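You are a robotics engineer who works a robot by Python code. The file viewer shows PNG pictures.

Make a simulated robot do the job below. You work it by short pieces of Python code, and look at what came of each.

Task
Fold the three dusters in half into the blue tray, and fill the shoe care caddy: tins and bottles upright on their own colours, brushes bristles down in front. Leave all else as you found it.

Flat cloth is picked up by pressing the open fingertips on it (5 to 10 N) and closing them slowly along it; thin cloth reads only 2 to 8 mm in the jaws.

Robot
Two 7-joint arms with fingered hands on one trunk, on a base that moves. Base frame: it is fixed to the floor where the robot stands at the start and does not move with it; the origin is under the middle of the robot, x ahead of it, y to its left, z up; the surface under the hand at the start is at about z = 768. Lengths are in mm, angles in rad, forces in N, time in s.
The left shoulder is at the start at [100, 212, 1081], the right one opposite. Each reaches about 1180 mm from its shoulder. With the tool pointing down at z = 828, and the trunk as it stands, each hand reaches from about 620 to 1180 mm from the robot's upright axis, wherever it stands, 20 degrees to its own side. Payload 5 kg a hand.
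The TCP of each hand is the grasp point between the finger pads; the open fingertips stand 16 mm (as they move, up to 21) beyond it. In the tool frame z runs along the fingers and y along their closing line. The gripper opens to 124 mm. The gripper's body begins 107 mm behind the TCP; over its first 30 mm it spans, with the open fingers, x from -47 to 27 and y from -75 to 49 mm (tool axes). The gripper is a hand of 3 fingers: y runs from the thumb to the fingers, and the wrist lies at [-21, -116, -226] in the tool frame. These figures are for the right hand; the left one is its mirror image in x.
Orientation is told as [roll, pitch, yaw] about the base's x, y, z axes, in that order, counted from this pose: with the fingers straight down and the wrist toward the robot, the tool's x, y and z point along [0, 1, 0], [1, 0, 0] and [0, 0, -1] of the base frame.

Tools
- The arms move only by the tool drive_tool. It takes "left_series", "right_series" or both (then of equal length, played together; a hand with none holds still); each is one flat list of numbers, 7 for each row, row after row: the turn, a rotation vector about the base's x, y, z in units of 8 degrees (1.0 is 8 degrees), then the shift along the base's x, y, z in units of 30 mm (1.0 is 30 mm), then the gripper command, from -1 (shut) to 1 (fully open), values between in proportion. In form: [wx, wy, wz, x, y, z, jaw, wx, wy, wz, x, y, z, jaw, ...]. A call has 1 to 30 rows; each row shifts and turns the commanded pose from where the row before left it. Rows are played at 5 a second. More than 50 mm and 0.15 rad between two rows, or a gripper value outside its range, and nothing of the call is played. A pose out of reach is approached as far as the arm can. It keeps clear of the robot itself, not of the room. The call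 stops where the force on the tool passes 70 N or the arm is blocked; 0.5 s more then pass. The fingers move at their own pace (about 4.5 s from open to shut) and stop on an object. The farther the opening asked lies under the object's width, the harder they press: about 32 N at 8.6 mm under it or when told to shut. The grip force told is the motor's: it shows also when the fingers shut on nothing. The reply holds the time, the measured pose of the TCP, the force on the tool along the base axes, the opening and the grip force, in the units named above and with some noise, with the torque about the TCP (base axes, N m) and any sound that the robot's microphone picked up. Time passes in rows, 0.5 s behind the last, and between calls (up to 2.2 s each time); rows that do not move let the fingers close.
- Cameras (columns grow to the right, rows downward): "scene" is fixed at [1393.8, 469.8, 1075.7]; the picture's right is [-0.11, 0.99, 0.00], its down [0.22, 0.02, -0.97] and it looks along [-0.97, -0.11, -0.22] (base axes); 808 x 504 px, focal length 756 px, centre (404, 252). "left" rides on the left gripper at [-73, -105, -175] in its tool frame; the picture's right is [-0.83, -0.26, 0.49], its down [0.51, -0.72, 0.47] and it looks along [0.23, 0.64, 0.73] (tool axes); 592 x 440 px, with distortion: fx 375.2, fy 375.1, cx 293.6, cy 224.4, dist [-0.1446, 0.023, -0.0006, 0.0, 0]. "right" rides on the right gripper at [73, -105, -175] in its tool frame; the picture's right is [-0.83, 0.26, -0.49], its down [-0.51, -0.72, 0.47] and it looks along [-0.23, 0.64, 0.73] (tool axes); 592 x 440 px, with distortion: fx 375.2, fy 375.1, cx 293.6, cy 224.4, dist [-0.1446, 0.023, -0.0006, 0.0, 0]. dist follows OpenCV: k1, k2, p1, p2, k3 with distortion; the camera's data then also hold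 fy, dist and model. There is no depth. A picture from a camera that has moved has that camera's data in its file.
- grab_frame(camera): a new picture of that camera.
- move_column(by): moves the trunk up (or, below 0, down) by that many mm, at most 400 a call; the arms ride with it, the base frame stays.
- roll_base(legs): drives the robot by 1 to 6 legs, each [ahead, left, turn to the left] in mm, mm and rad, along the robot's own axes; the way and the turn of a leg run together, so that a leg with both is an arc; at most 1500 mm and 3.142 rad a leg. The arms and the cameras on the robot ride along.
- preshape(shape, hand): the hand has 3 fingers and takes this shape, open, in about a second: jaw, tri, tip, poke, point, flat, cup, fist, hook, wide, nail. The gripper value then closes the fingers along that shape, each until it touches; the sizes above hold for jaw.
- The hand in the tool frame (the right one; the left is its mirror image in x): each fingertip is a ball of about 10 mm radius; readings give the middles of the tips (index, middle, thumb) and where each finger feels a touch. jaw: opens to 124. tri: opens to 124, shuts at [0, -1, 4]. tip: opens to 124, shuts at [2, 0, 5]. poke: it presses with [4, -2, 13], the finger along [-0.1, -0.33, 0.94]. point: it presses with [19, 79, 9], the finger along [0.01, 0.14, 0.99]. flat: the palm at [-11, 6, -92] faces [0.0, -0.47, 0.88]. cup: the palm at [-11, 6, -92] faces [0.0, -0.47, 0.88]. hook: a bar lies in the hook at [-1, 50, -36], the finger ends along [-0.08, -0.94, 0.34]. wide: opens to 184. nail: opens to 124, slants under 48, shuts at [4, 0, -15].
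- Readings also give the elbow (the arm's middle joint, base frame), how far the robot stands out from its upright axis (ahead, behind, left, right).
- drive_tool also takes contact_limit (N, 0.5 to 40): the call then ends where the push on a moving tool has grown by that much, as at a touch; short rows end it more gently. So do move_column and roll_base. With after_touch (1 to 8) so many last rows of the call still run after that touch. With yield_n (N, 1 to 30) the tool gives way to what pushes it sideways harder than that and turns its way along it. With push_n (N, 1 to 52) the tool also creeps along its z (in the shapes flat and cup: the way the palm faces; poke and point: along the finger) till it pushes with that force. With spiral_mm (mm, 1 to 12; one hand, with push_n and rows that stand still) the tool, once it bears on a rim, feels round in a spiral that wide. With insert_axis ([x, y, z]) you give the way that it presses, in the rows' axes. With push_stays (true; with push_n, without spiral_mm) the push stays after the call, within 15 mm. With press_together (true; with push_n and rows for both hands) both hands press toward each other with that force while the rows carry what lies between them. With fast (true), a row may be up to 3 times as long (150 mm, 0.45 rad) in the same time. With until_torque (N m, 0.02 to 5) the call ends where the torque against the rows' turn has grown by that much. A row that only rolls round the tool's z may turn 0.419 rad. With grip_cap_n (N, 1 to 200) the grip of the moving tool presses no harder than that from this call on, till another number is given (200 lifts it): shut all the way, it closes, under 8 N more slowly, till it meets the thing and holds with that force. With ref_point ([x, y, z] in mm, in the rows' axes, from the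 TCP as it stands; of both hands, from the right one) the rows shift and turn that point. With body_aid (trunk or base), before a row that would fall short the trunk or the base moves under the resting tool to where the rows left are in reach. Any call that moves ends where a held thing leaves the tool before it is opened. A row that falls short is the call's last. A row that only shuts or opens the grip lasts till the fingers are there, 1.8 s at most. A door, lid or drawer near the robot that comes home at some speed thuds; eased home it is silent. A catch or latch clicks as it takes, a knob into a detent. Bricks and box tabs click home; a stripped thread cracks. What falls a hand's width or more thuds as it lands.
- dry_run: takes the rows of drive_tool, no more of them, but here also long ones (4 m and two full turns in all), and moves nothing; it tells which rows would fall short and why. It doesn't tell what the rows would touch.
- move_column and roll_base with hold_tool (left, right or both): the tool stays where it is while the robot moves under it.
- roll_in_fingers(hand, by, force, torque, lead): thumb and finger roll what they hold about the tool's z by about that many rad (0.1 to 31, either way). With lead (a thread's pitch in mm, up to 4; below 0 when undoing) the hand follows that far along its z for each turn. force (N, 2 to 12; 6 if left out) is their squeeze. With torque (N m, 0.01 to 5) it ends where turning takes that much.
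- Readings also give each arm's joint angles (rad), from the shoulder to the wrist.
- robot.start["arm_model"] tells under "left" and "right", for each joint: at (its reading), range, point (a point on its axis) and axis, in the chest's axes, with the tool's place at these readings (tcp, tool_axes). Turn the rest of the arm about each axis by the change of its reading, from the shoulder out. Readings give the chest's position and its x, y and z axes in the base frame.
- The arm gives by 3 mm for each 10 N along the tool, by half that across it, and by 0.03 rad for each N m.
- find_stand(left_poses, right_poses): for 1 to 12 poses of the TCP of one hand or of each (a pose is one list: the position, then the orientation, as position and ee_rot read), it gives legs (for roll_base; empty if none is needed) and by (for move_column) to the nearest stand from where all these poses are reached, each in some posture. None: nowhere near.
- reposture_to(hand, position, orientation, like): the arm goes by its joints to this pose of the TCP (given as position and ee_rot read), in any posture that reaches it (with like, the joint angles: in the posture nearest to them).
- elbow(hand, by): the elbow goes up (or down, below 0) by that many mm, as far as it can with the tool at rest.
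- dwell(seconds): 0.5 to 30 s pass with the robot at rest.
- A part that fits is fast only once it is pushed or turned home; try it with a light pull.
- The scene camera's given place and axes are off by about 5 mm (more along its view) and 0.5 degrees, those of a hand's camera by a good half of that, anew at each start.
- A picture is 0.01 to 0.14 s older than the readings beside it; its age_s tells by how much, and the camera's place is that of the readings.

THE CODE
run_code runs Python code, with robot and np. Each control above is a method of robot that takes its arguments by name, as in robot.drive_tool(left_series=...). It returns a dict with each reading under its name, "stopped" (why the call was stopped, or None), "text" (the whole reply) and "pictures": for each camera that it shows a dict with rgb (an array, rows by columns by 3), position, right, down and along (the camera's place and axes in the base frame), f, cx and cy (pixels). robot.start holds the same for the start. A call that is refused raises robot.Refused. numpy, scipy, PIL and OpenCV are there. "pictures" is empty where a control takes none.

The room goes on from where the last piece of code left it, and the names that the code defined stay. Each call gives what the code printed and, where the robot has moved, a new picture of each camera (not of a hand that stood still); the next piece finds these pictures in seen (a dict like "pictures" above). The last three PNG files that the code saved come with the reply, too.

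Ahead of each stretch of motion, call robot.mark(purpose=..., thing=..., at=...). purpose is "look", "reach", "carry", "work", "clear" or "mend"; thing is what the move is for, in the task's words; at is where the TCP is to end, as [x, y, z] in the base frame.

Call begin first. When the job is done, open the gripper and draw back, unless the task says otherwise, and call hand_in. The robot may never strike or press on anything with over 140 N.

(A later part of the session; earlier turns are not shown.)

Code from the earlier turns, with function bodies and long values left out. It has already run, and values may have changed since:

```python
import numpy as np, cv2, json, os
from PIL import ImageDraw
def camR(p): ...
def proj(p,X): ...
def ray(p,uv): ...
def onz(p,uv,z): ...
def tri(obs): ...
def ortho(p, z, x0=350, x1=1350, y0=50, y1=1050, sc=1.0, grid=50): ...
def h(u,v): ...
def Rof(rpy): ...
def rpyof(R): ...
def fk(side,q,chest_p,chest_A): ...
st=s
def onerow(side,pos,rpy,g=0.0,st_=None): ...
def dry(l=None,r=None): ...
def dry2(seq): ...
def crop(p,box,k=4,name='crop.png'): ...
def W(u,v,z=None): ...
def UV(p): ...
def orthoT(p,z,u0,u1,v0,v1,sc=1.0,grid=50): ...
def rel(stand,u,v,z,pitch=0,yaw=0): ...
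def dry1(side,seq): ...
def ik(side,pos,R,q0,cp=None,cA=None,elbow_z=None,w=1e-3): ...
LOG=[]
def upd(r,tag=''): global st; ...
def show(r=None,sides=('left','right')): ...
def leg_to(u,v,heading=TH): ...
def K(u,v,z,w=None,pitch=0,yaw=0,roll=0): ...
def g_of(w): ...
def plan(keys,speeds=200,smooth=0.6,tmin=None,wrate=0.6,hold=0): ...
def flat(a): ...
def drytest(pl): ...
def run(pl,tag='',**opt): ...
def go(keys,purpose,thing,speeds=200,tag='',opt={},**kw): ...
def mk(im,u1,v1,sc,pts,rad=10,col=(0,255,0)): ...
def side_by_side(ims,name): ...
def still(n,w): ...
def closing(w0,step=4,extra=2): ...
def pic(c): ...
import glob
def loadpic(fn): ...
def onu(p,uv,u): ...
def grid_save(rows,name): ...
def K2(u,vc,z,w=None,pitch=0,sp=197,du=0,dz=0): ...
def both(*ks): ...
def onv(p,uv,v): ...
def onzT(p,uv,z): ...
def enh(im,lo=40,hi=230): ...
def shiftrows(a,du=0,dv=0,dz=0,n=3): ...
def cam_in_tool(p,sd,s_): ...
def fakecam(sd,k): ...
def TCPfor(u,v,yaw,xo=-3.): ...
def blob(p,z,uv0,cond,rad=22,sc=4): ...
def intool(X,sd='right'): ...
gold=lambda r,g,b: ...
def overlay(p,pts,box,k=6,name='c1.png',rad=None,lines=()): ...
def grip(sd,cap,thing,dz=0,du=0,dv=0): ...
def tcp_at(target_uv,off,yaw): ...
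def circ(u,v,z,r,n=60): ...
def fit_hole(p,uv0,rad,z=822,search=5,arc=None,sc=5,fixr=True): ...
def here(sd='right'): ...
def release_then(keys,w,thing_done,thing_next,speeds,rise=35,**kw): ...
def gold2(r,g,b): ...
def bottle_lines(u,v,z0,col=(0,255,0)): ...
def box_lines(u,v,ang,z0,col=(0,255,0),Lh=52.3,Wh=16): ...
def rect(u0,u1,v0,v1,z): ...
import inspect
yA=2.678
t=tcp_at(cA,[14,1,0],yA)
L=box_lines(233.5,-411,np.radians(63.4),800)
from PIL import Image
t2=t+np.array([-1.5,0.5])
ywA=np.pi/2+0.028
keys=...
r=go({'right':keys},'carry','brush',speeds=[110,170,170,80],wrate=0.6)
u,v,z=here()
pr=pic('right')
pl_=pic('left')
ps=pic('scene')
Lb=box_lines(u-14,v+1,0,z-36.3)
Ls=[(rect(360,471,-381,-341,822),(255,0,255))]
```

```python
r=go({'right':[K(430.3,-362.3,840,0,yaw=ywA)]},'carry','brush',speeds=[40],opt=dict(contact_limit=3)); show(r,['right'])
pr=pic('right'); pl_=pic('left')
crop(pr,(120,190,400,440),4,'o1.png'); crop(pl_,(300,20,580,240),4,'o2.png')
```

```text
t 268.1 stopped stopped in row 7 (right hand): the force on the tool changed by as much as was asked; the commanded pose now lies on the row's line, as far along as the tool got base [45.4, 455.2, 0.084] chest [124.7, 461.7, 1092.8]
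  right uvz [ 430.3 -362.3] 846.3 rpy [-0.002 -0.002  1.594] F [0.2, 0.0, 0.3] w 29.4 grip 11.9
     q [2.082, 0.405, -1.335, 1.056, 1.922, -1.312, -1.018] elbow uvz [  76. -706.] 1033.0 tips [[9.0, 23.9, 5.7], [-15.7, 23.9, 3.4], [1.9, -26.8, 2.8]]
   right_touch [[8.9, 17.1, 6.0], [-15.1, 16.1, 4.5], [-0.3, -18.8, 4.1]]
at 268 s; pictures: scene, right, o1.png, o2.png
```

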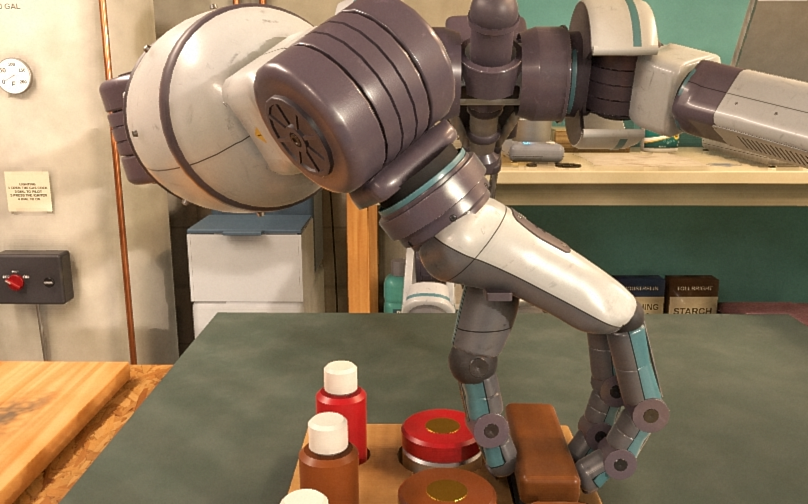

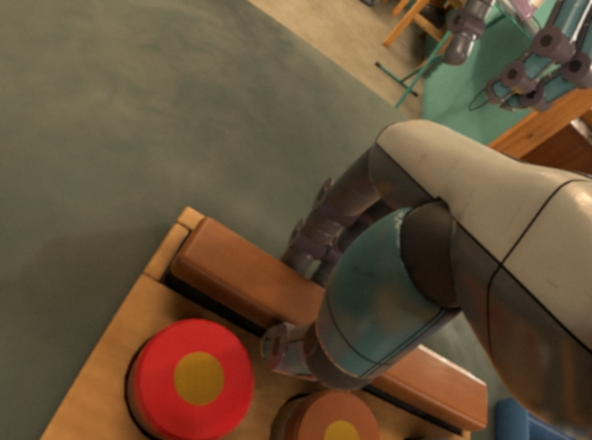

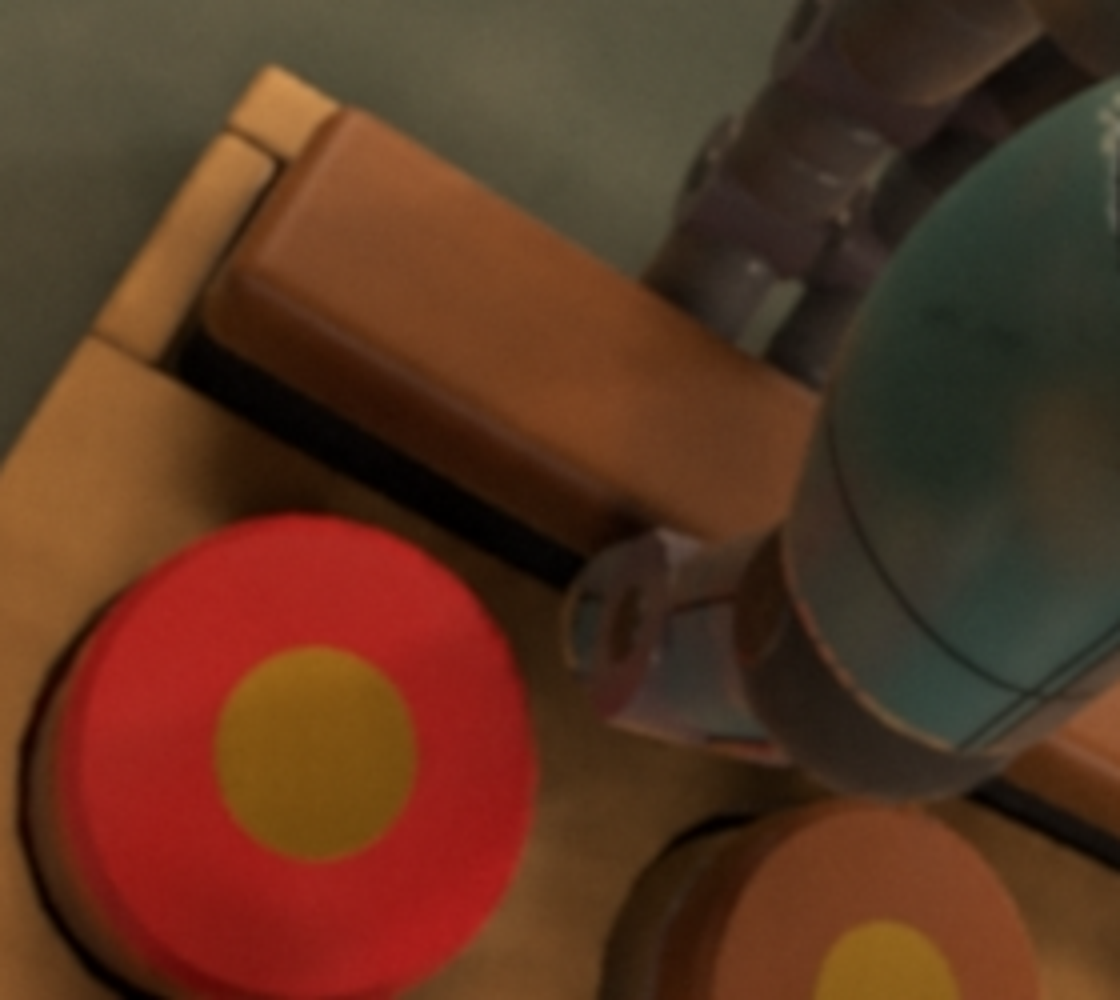

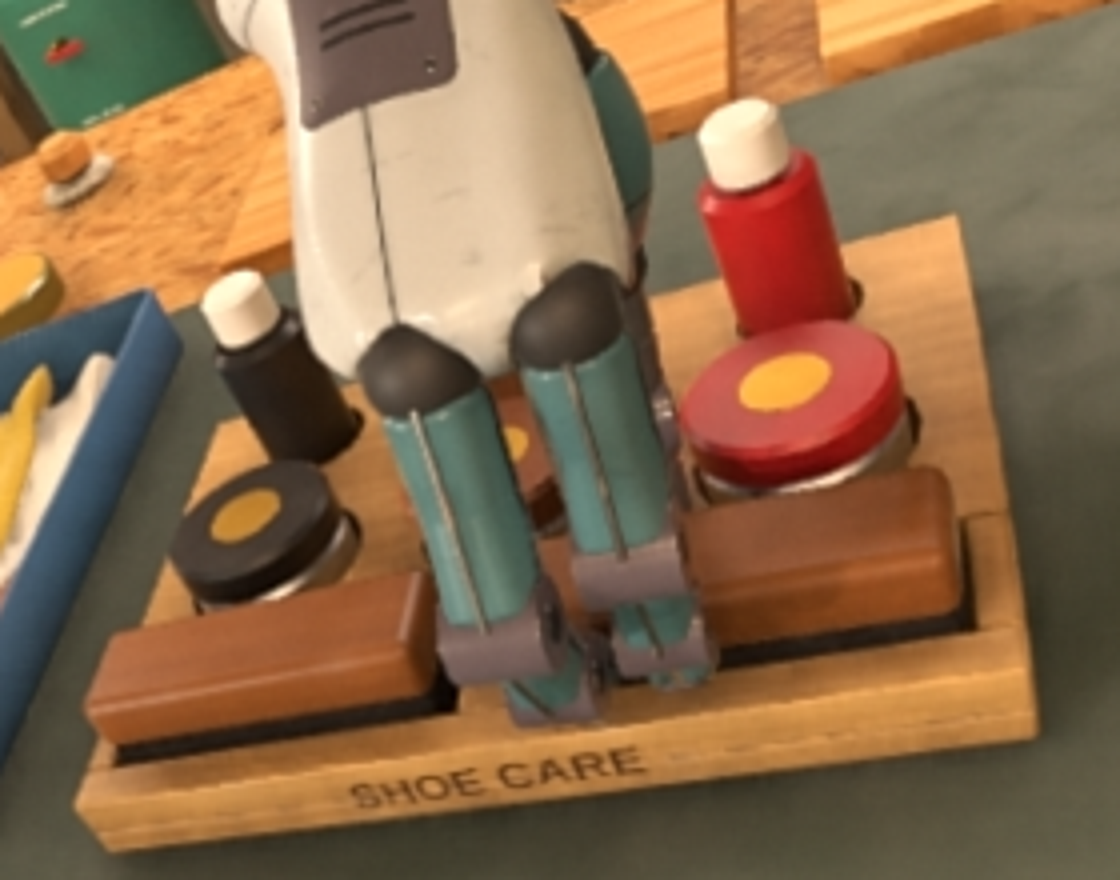

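```python
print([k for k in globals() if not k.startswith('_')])
im=orthoT(pl_,815,340,960,-620,-160,2,50)
im.save('o1.png') if hasattr(im,'save') else print(type(im))
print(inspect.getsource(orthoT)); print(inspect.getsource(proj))
```

```text
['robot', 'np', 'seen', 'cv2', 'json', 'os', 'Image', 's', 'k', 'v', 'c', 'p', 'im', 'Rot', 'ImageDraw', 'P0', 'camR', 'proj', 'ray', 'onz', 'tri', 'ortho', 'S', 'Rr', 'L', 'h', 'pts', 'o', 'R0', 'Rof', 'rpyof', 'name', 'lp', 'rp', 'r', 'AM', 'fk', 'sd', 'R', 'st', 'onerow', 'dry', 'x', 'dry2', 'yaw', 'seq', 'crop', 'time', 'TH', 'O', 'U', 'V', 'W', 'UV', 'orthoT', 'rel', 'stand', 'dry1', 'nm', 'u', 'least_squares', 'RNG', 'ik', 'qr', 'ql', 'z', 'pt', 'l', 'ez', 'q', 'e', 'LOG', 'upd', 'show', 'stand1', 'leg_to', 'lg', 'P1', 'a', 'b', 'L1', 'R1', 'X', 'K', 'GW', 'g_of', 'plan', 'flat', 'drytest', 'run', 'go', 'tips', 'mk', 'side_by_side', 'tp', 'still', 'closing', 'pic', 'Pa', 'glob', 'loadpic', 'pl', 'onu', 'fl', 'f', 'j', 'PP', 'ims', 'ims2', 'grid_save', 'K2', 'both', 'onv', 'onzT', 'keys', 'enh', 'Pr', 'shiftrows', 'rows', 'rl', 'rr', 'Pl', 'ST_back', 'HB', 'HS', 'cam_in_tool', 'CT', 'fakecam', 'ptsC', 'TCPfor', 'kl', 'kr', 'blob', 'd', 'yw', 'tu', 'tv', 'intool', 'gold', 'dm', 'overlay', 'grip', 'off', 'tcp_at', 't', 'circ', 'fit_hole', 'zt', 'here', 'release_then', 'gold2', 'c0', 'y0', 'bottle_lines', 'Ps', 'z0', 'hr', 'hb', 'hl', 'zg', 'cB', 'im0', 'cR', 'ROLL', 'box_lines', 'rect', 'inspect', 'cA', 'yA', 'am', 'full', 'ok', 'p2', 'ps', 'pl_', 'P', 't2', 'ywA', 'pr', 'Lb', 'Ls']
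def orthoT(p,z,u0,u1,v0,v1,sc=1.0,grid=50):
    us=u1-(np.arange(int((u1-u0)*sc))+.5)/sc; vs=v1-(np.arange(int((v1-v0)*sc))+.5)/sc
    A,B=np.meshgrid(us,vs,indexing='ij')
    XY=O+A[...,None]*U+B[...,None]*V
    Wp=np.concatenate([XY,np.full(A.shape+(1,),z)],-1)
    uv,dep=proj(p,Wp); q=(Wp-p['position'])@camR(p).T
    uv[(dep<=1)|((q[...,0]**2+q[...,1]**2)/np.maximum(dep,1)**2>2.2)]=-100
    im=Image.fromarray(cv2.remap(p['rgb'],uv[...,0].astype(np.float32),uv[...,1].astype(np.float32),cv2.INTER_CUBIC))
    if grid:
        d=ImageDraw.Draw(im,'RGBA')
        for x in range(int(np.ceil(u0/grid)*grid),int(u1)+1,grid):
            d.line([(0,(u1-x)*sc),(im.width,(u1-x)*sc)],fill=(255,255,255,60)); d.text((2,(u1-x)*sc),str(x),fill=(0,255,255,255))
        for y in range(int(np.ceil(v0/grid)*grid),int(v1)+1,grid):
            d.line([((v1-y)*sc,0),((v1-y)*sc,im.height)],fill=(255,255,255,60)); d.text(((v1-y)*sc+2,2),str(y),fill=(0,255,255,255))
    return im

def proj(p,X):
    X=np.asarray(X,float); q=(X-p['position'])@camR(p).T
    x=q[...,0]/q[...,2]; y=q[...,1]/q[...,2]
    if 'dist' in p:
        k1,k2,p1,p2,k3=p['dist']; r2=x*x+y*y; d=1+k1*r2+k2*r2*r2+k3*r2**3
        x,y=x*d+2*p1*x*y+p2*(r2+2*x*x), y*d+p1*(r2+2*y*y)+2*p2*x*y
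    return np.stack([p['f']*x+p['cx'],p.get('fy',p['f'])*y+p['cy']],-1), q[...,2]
at 268 s; pictures: o1.png
```

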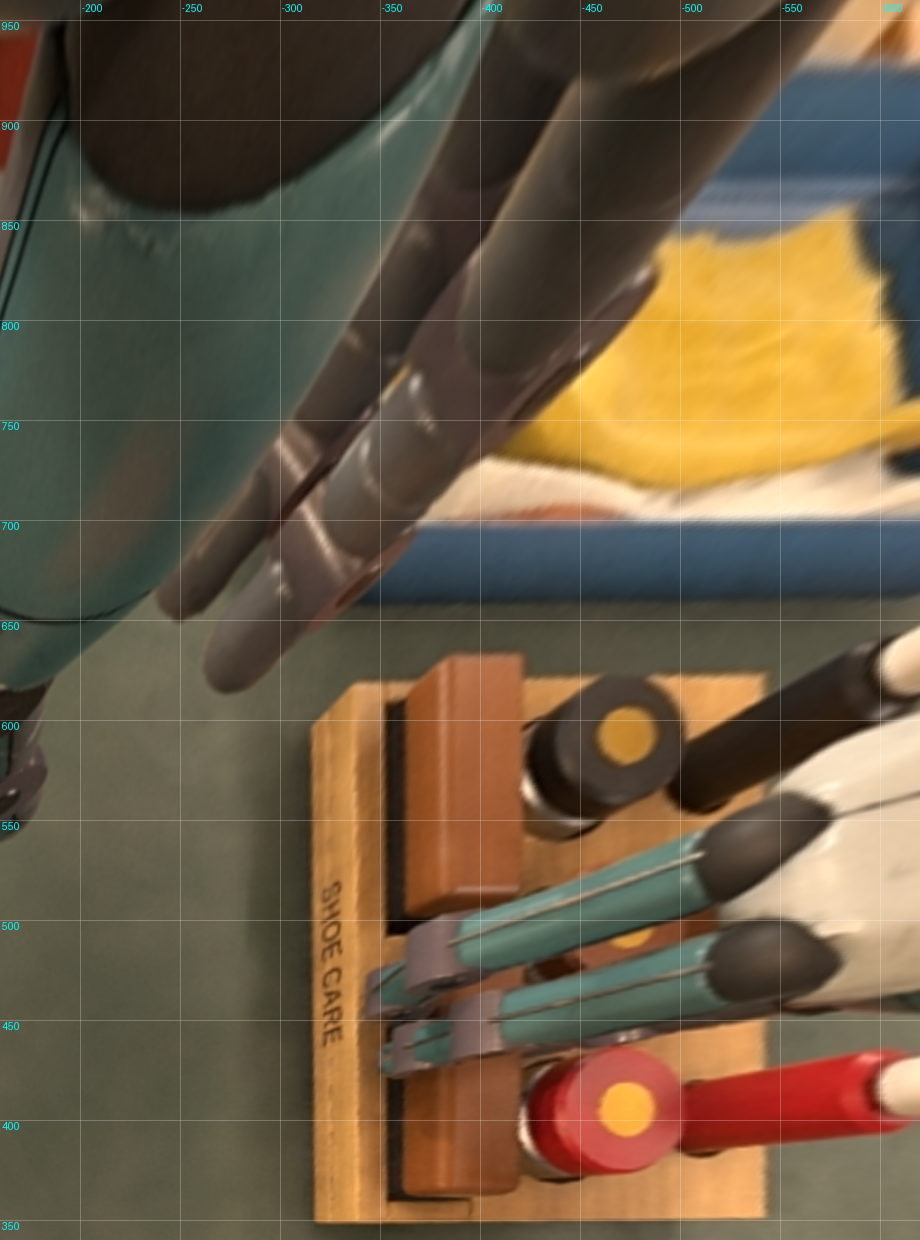

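```python
T=np.array([W(660,-290,830),W(660,-590,830),W(860,-590,830),W(860,-290,830),W(350,-330,822),W(350,-530,822),W(610,-330,822)])
for (uu,vv,zz,pt_,ya) in [(420,-130,1010,-0.25,-0.4),(400,-120,1020,-0.15,-0.5),(400,-120,1020,0,-0.5),(400,-120,1020,0,-0.7),(380,-120,1020,-0.1,-0.3)]:
    k=K(uu,vv,zz,pitch=pt_,yaw=ya)
    try:
        c=fakecam('left',k)
        print((uu,vv,zz,pt_,ya),proj(c,T)[0].round().tolist())
    except Exception as e: print(e); break
```

```text
(420, -130, 1010, -0.25, -0.4) [[366.0, 201.0], [492.0, 72.0], [407.0, 70.0], [301.0, 170.0], [617.0, 282.0], [713.0, 133.0], [411.0, 195.0]]
(400, -120, 1020, -0.15, -0.5) [[334.0, 186.0], [442.0, 57.0], [361.0, 58.0], [266.0, 160.0], [568.0, 241.0], [639.0, 105.0], [377.0, 177.0]]
(400, -120, 1020, 0, -0.5) [[314.0, 155.0], [422.0, 18.0], [336.0, 15.0], [242.0, 127.0], [548.0, 215.0], [620.0, 78.0], [357.0, 146.0]]
(400, -120, 1020, 0, -0.7) [[280.0, 178.0], [361.0, 39.0], [280.0, 47.0], [203.0, 163.0], [511.0, 196.0], [551.0, 64.0], [320.0, 164.0]]
(380, -120, 1020, -0.1, -0.3) [[358.0, 152.0], [491.0, 28.0], [407.0, 16.0], [296.0, 116.0], [578.0, 248.0], [690.0, 114.0], [401.0, 149.0]]
at 268 s; pictures: none, as the robot has not moved
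```

```python
u,v,z=here()
lu,lv,lz=here('left')
kr=[K(u,v,z+50,43,yaw=ywA),K(390,-372,945,124,yaw=1.45),K(300,-400,1000,124,yaw=1.1)]
kl=[K(lu-8,lv+2,lz+8,124,pitch=-0.24,yaw=-0.95),K(445,-130,985,124,pitch=-0.18,yaw=-0.75),K(400,-122,1020,124,pitch=-0.1,yaw=-0.45)]
pl=plan({'right':kr,'left':kl},[110,150,150]); print(len(pl['right']),drytest(pl))
robot.mark(purpose='clear',thing='brush',at=flat(kr[-1]['p']))
r=run({'right':still(1,43)}); show(r,['right'])
r=go({'right':kr,'left':kl},'clear','brush',speeds=[110,130,120],hold=3); show(r,['right','left'])
```

```text
12 every row is in reach
t 269.2 stopped None base [45.4, 455.2, 0.084] chest [124.8, 461.7, 1092.8]
  right uvz [ 430.3 -362.2] 845.9 rpy [-0.002 -0.002  1.594] F [-0.1, 0.0, -0.1] w 41.3 grip 0.1
     q [2.082, 0.405, -1.337, 1.056, 1.92, -1.311, -1.018] elbow uvz [  76. -706.] 1033.0 tips [[8.5, 31.6, 5.3], [-16.0, 31.1, 5.3], [0.2, -32.7, 3.8]]
   left_mean force [0.2, 0.22, -0.08]
   right_mean force [-0.14, -0.06, 0.48]
t 272.6 stopped None base [45.4, 455.2, 0.084] chest [124.7, 461.6, 1093.5]
  right uvz [ 299.6 -400. ] 1000.0 rpy [0.009 0.005 1.104] F [-0.2, 0.0, -0.4] w 122.9 grip 0.0
     q [2.267, 0.74, -1.349, 1.705, 1.744, -1.19, -0.133] elbow uvz [  -1. -846.] 1112.1 tips [[8.9, 69.2, 5.2], [-15.8, 72.3, 4.6], [-0.6, -71.8, 2.3]]
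  left uvz [ 400.  -122.2] 1020.0 rpy [ 0.002 -0.098 -0.453] F [0.2, 0.4, -0.2] w 123.1 grip 0.0
     q [2.021, 0.824, -0.972, 1.644, 1.25, -1.325, 0.286] elbow uvz [-25. 205.] 1038.1 tips [[-8.7, 68.3, 4.3], [16.2, 71.1, 5.1], [0.1, -73.3, 1.6]]
   left_mean force [0.07, 0.32, -0.11]
   right_mean force [-0.08, -0.01, -0.16]
at 273 s; pictures: scene, right, left
```

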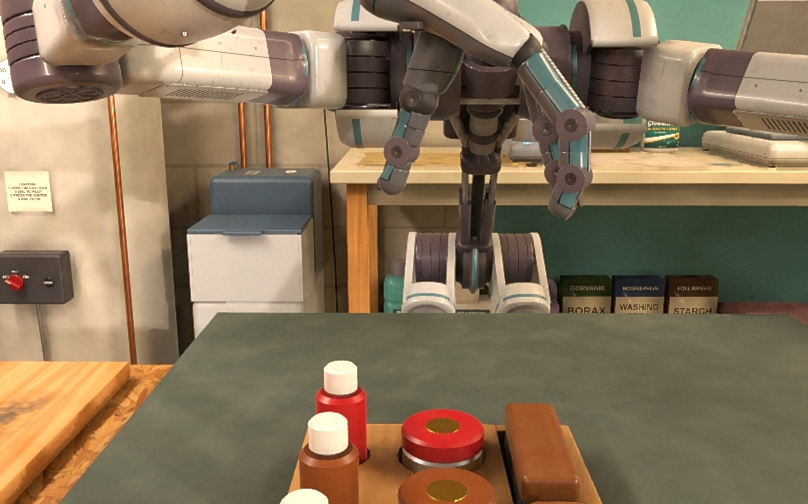

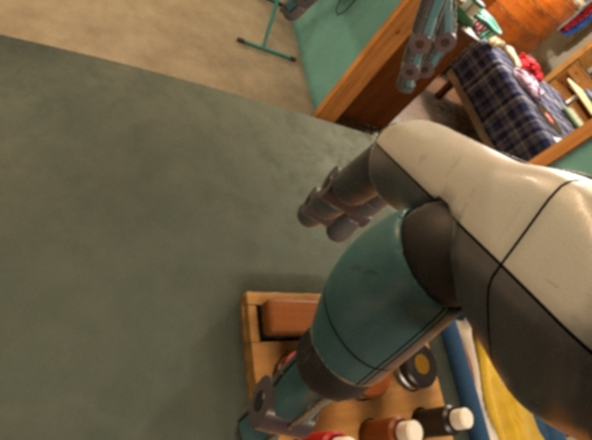

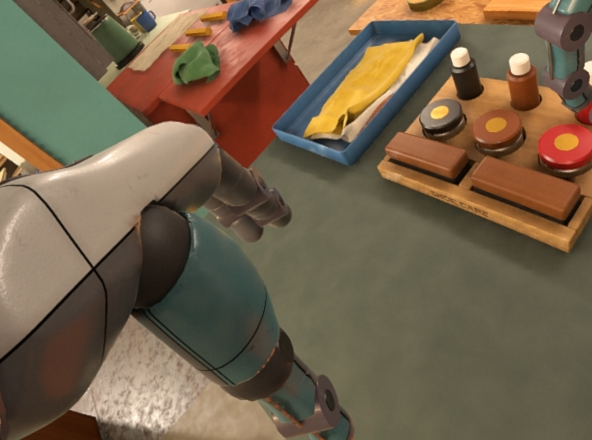

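```python
fr=[pic('left') for _ in range(6)]
pa=dict(fr[0]); pa['rgb']=np.mean([f['rgb'].astype(float) for f in fr],0).round().astype(np.uint8)
crop(pa,(260,0,480,180),6,'o1.png'); crop(pa,(370,30,592,260),5,'o2.png')
orthoT(pa,812,640,900,-640,-260,3,50).save('o3.png')
```

```text
at 273 s; pictures: o1.png, o2.png, o3.png
```

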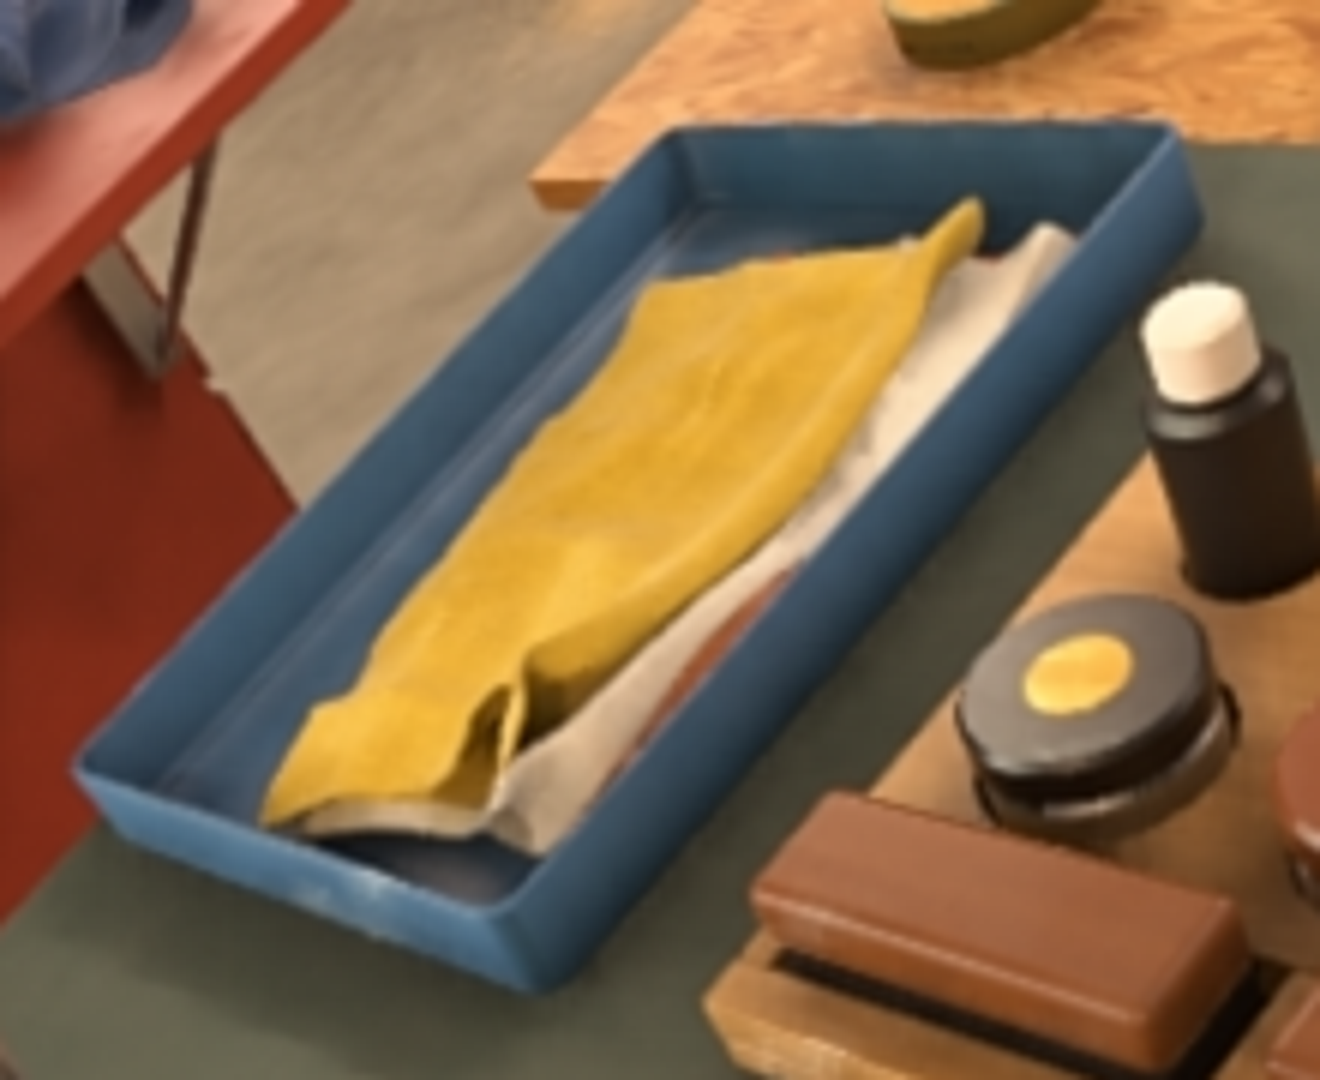

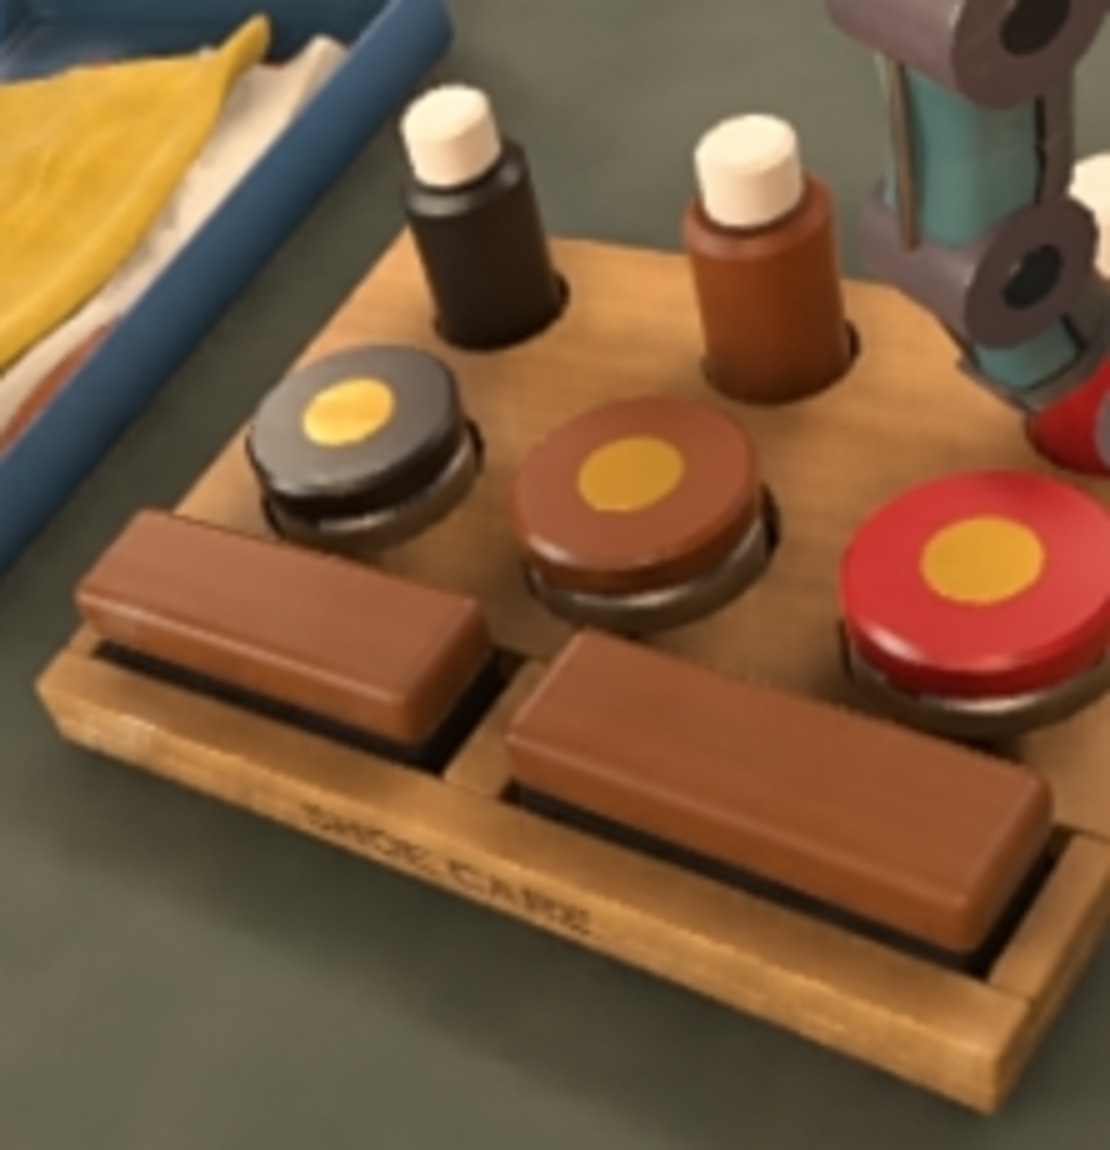

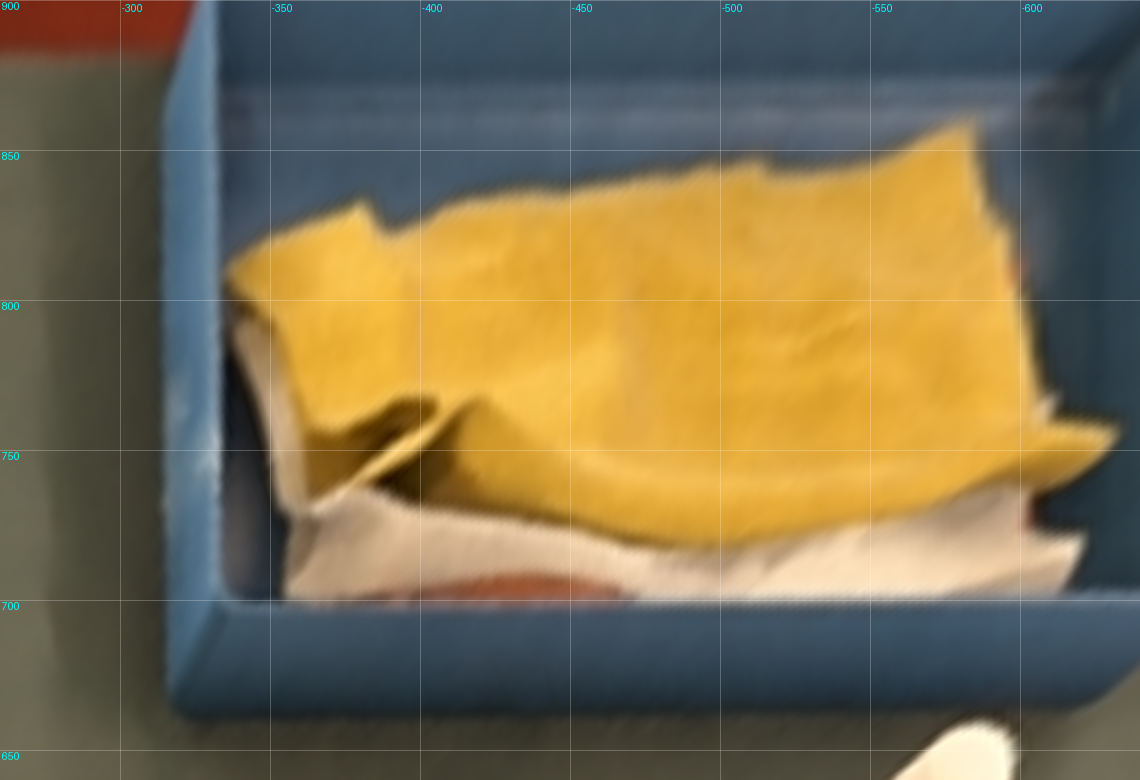

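```python
print(os.getcwd()); fs=sorted(glob.glob('*')+glob.glob('*/*'),key=os.path.getmtime); print(len(fs),fs[-150:])
for n in ['Pa','Pr','Pl','PP','P1','Ps']:
    x=globals()[n]
    print(n,type(x), (UV(x['position']).round(),x['position'][2]) if isinstance(x,dict) and 'position' in x else (list(x.keys()) if isinstance(x,dict) else len(x)))
print(len(LOG), [ (l[0] if isinstance(l,tuple) else type(l)) for l in LOG[:5]])
prr=pic('right'); crop(prr,(420,300,560,440),7,'o1.png')
```

```text
/workdir/runs/start0
574 ['pics/126_left.png', 'pics/033_left.json', 'pics/252_right.json', 'pics/167_left.png', 'pics/257_right.json', 'pics/244_right.png', 'pics/120_right.json', 'pics/306_left.png', 'pics/270_right.json', 'pics/205_right.png', 'pics/218_scene.json', 'pics/171_right.png', 'pics/106_scene.png', 'pics/199_left.json', 'pics/280_right.json', 'pics/199_scene.json', 'pics/031_left.png', 'pics/253_right.png', 'pics/104_left.json', 'pics/038_scene.json', 'pics/253_right.json', 'pics/176_right.png', 'pics/301_left.png', 'pics/167_scene.png', 'pics/222_right.png', 'pics/171_scene.json', 'pics/033_scene.json', 'pics/216_left.json', 'pics/134_scene.png', 'pics/269_left.png', 'pics/154_left.png', 'pics/158_left.png', 'pics/157_left.json', 'pics/091_right.png', 'pics/161_left.png', 'pics/284_left.json', 'pics/137_scene.png', 'pics/117_right.png', 'pics/274_scene.json', 'pics/057_scene.json', 'pics/057_right.json', 'pics/274_right.json', 'pics/031_scene.png', 'pics/051_right.png', 'pics/129_right.json', 'pics/057_right.png', 'pics/310_left.png', 'pics/110_right.json', 'pics/106_right.png', 'pics/110_right.png', 'pics/038_left.png', 'pics/040_scene.png', 'pics/088_right.json', 'pics/111_left.png', 'pics/146_right.png', 'pics/268_scene.png', 'pics/235_right.png', 'pics/307_left.png',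 'pics/264_right.png', 'pics/006_right.png', 'pics/024_right.json', 'pics/283_scene.png', 'pics/308_left.png', 'pics/310_left.json', 'pics/166_left.png', 'pics/097_left.json', 'pics/183_left.png', 'pics/072_scene.json', 'pics/091_scene.json', 'pics/146_scene.png', 'pics/115_left.png', 'pics/059_left.json', 'pics/274_left.json', 'pics/120_left.png', 'pics/296_scene.png', 'pics/203_right.png', 'pics/054_right.json', 'pics/068_scene.json', 'pics/162_right.json', 'pics/120_right.png', 'pics/038_right.json', 'pics/048_right.json', 'pics/146_left.json', 'pics/294_left.png', 'pics/079_right.json', 'pics/149_left.json', 'pics/126_scene.png', 'pics/208_left.png', 'pics/152_right.json', 'pics/306_left.json', 'pics/162_scene.png', 'pics/244_left.png', 'pics/235_scene.json', 'pics/134_left.png', 'pics/268_left.json', 'pics/072_right.png', 'pics/144_right.json', 'pics/026_left.png', 'pics/264_scene.png', 'pics/171_right.json', 'pics/157_left.png', 'pics/225_left.png', 'pics/187_right.png', 'pics/176_right.json', 'pics/035_scene.png', 'pics/001_scene.json', 'pics/259_left.png', 'pics/125_left.png', 'pics/259_scene.json', 'pics/094_left.json', 'pics/296_right.png', 'pics/134_right.png', 'pics/296_left.json', 'pics/268_left.png', 'pics/000_right.json', 'pics/126_right.png', 'pics/225_left.json', 'pics/161_left.json', 'pics/134_left.json', 'pics/274_left.png', 'pics/031_right.json', 'pics/120_left.json', 'pics/267_left.json', 'pics/045_right.png', 'pics/069_right.png', 'pics/084_left.png', 'pics/017_right.png', 'printed.txt', 'scene0.png', 'right0.png', 'left0.png', 'o_scene.png', 'o_right.png', 'o_left.png', 'floorL.png', 'tS.png', 'c3.png', 'diff.png', 'c2.png', 'both.png', 'c1.png', 'r.png', 's.png', 'c.png', 'l.png', 'o0.png', 'pics', 'o1.png', 'o2.png', 'o3.png']
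Pa <class 'dict'> ['scene', 'left', 'right']
Pr <class 'dict'> (array([ 434., -469.]), np.float64(1030.8))
Pl <class 'dict'> (array([339., -58.]), np.float64(1095.8))
PP <class 'dict'> ['000_left', '000_right', '033_left', '035_left', '035_right', '038_right', '054_right', 'back_left', 'back_right', 'scene', 'over_bb']
P1 <class 'dict'> ['scene', 'right', 'left']
Ps <class 'dict'> (array([ 876., -441.]), np.float64(1075.7))
1 ['start']
at 273 s; pictures: o1.png
```

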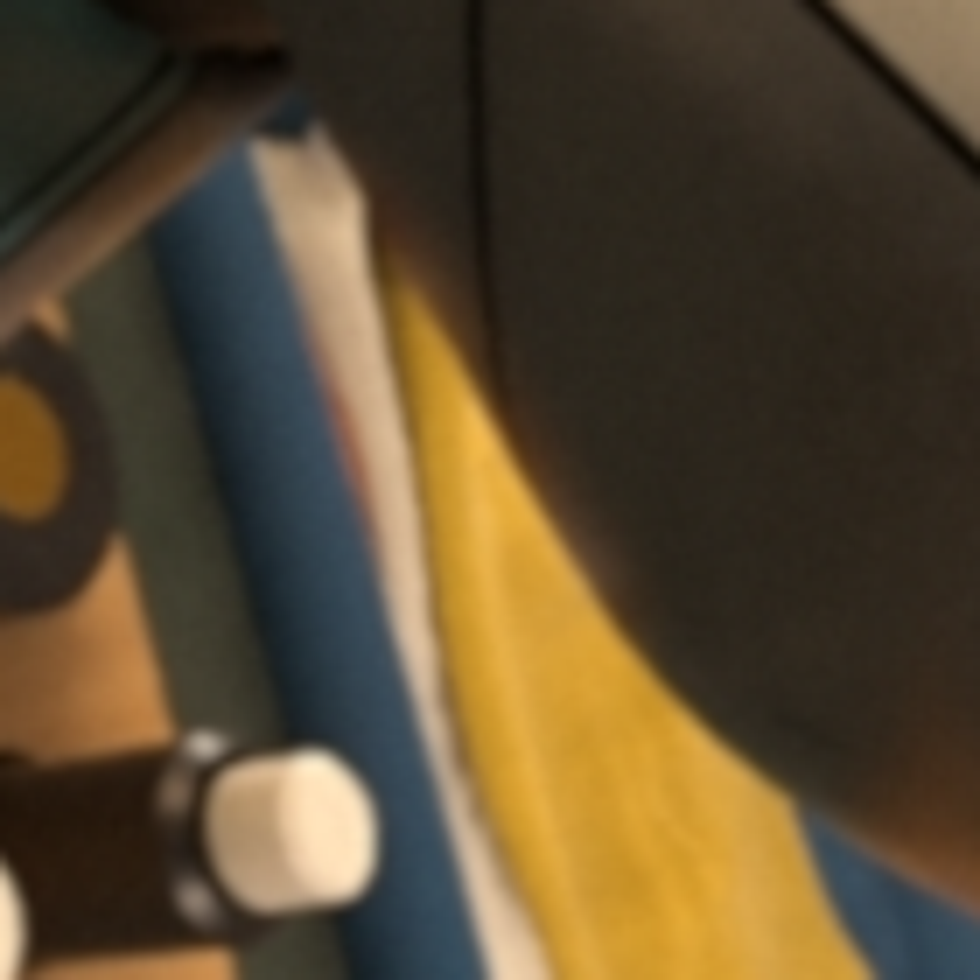

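```python
fs=sorted(f for f in glob.glob('pics/*.png') if 'scene' not in f and 140<=int(f[5:8])<=205)
print(len(fs))
th=[]
for f in fs:
    im=Image.open(f).convert('RGB').resize((237,176)); ImageDraw.Draw(im).text((3,3),f[5:-4],fill=(0,255,255)); th.append(im)
nc=7; sheet=Image.new('RGB',(237*nc,176*((len(th)+nc-1)//nc)))
for i,im in enumerate(th): sheet.paste(im,(237*(i%nc),176*(i//nc)))
sheet.save('o1.png')
```

```text
43
at 273 s; pictures: o1.png
```

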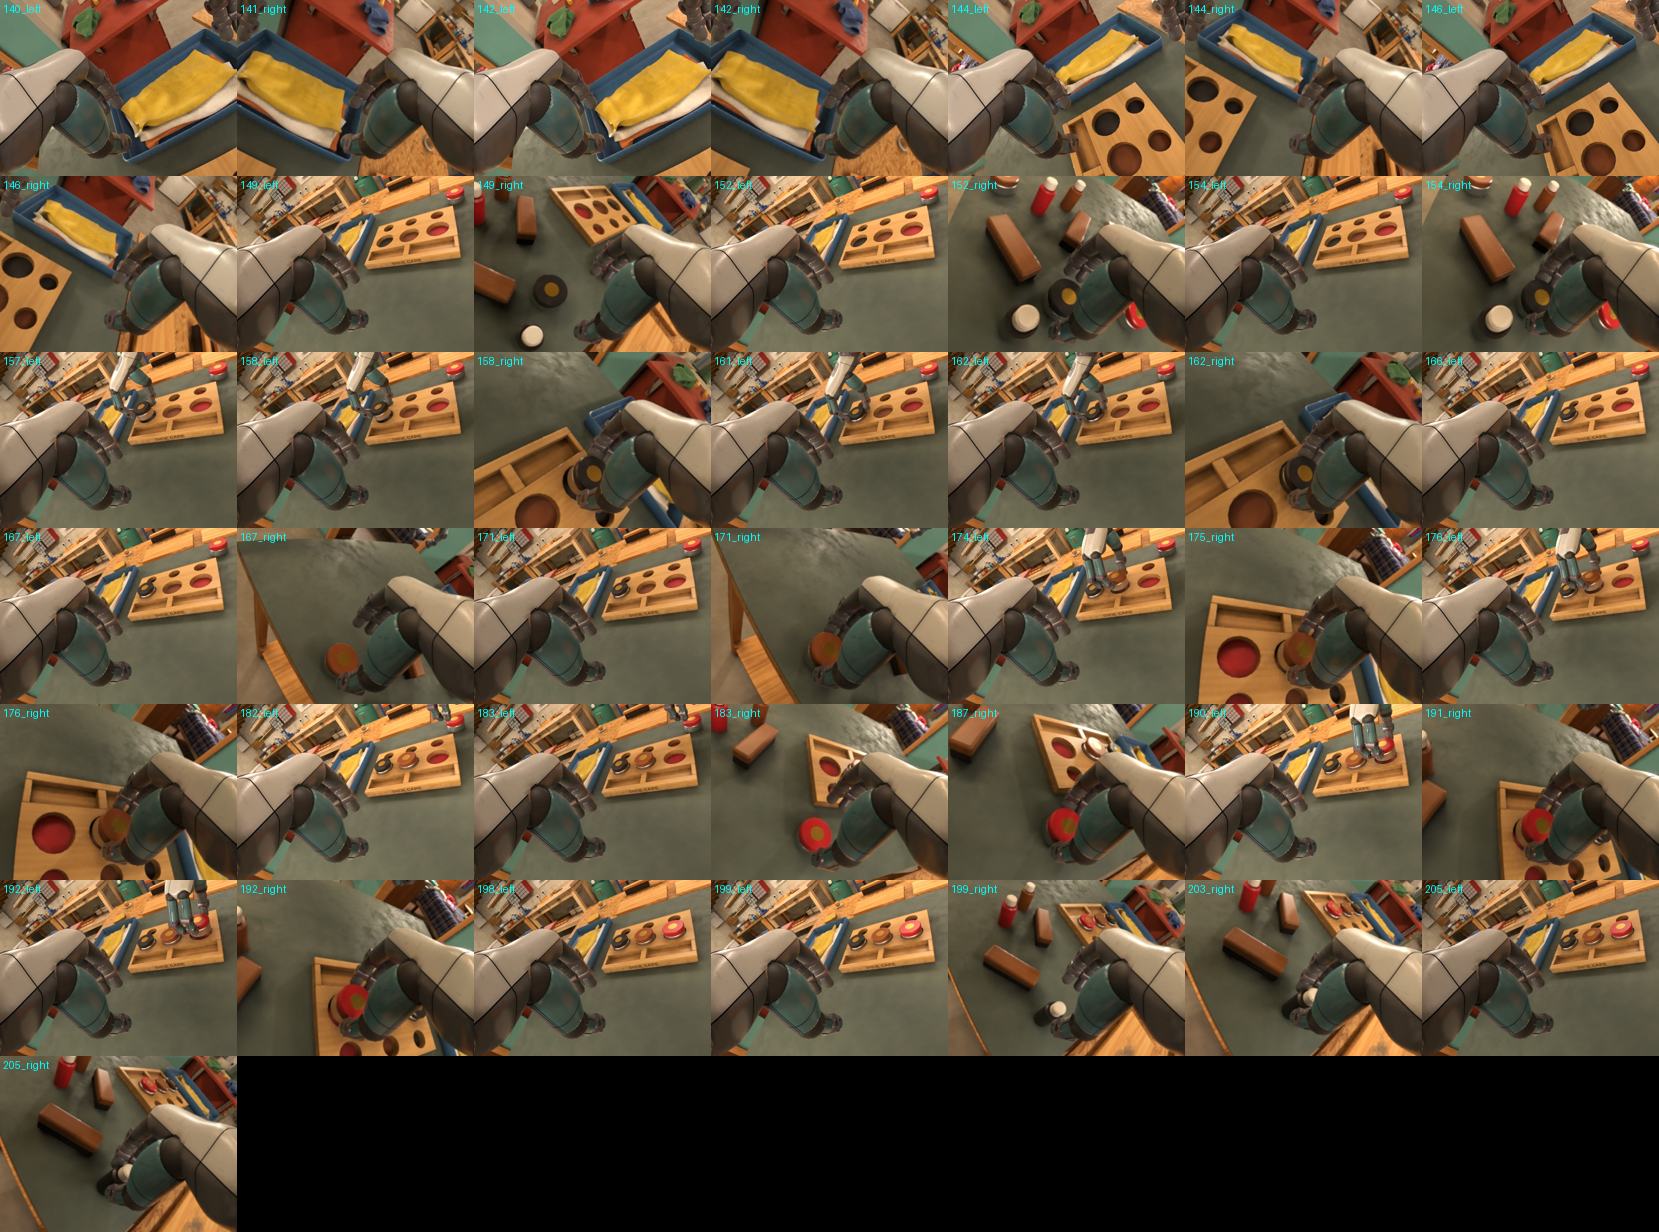

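```python
a=loadpic('pics/142_left.png'); b=loadpic('pics/142_right.png'); c=loadpic('pics/146_left.png'); d=loadpic('pics/146_right.png')
crop(a,(280,70,592,420),4,'o1.png'); crop(b,(0,70,320,420),4,'o2.png')
ims=[orthoT(x,812,650,890,-630,-290,2.2,50) for x in (a,b,c,pa)]
sheet=Image.new('RGB',(ims[0].width*2,ims[0].height*2))
for i,im in enumerate(ims): sheet.paste(im,(im.width*(i%2),im.height*(i//2)))
sheet.save('o3.png')
```

```text
at 273 s; pictures: o1.png, o2.png, o3.png
```

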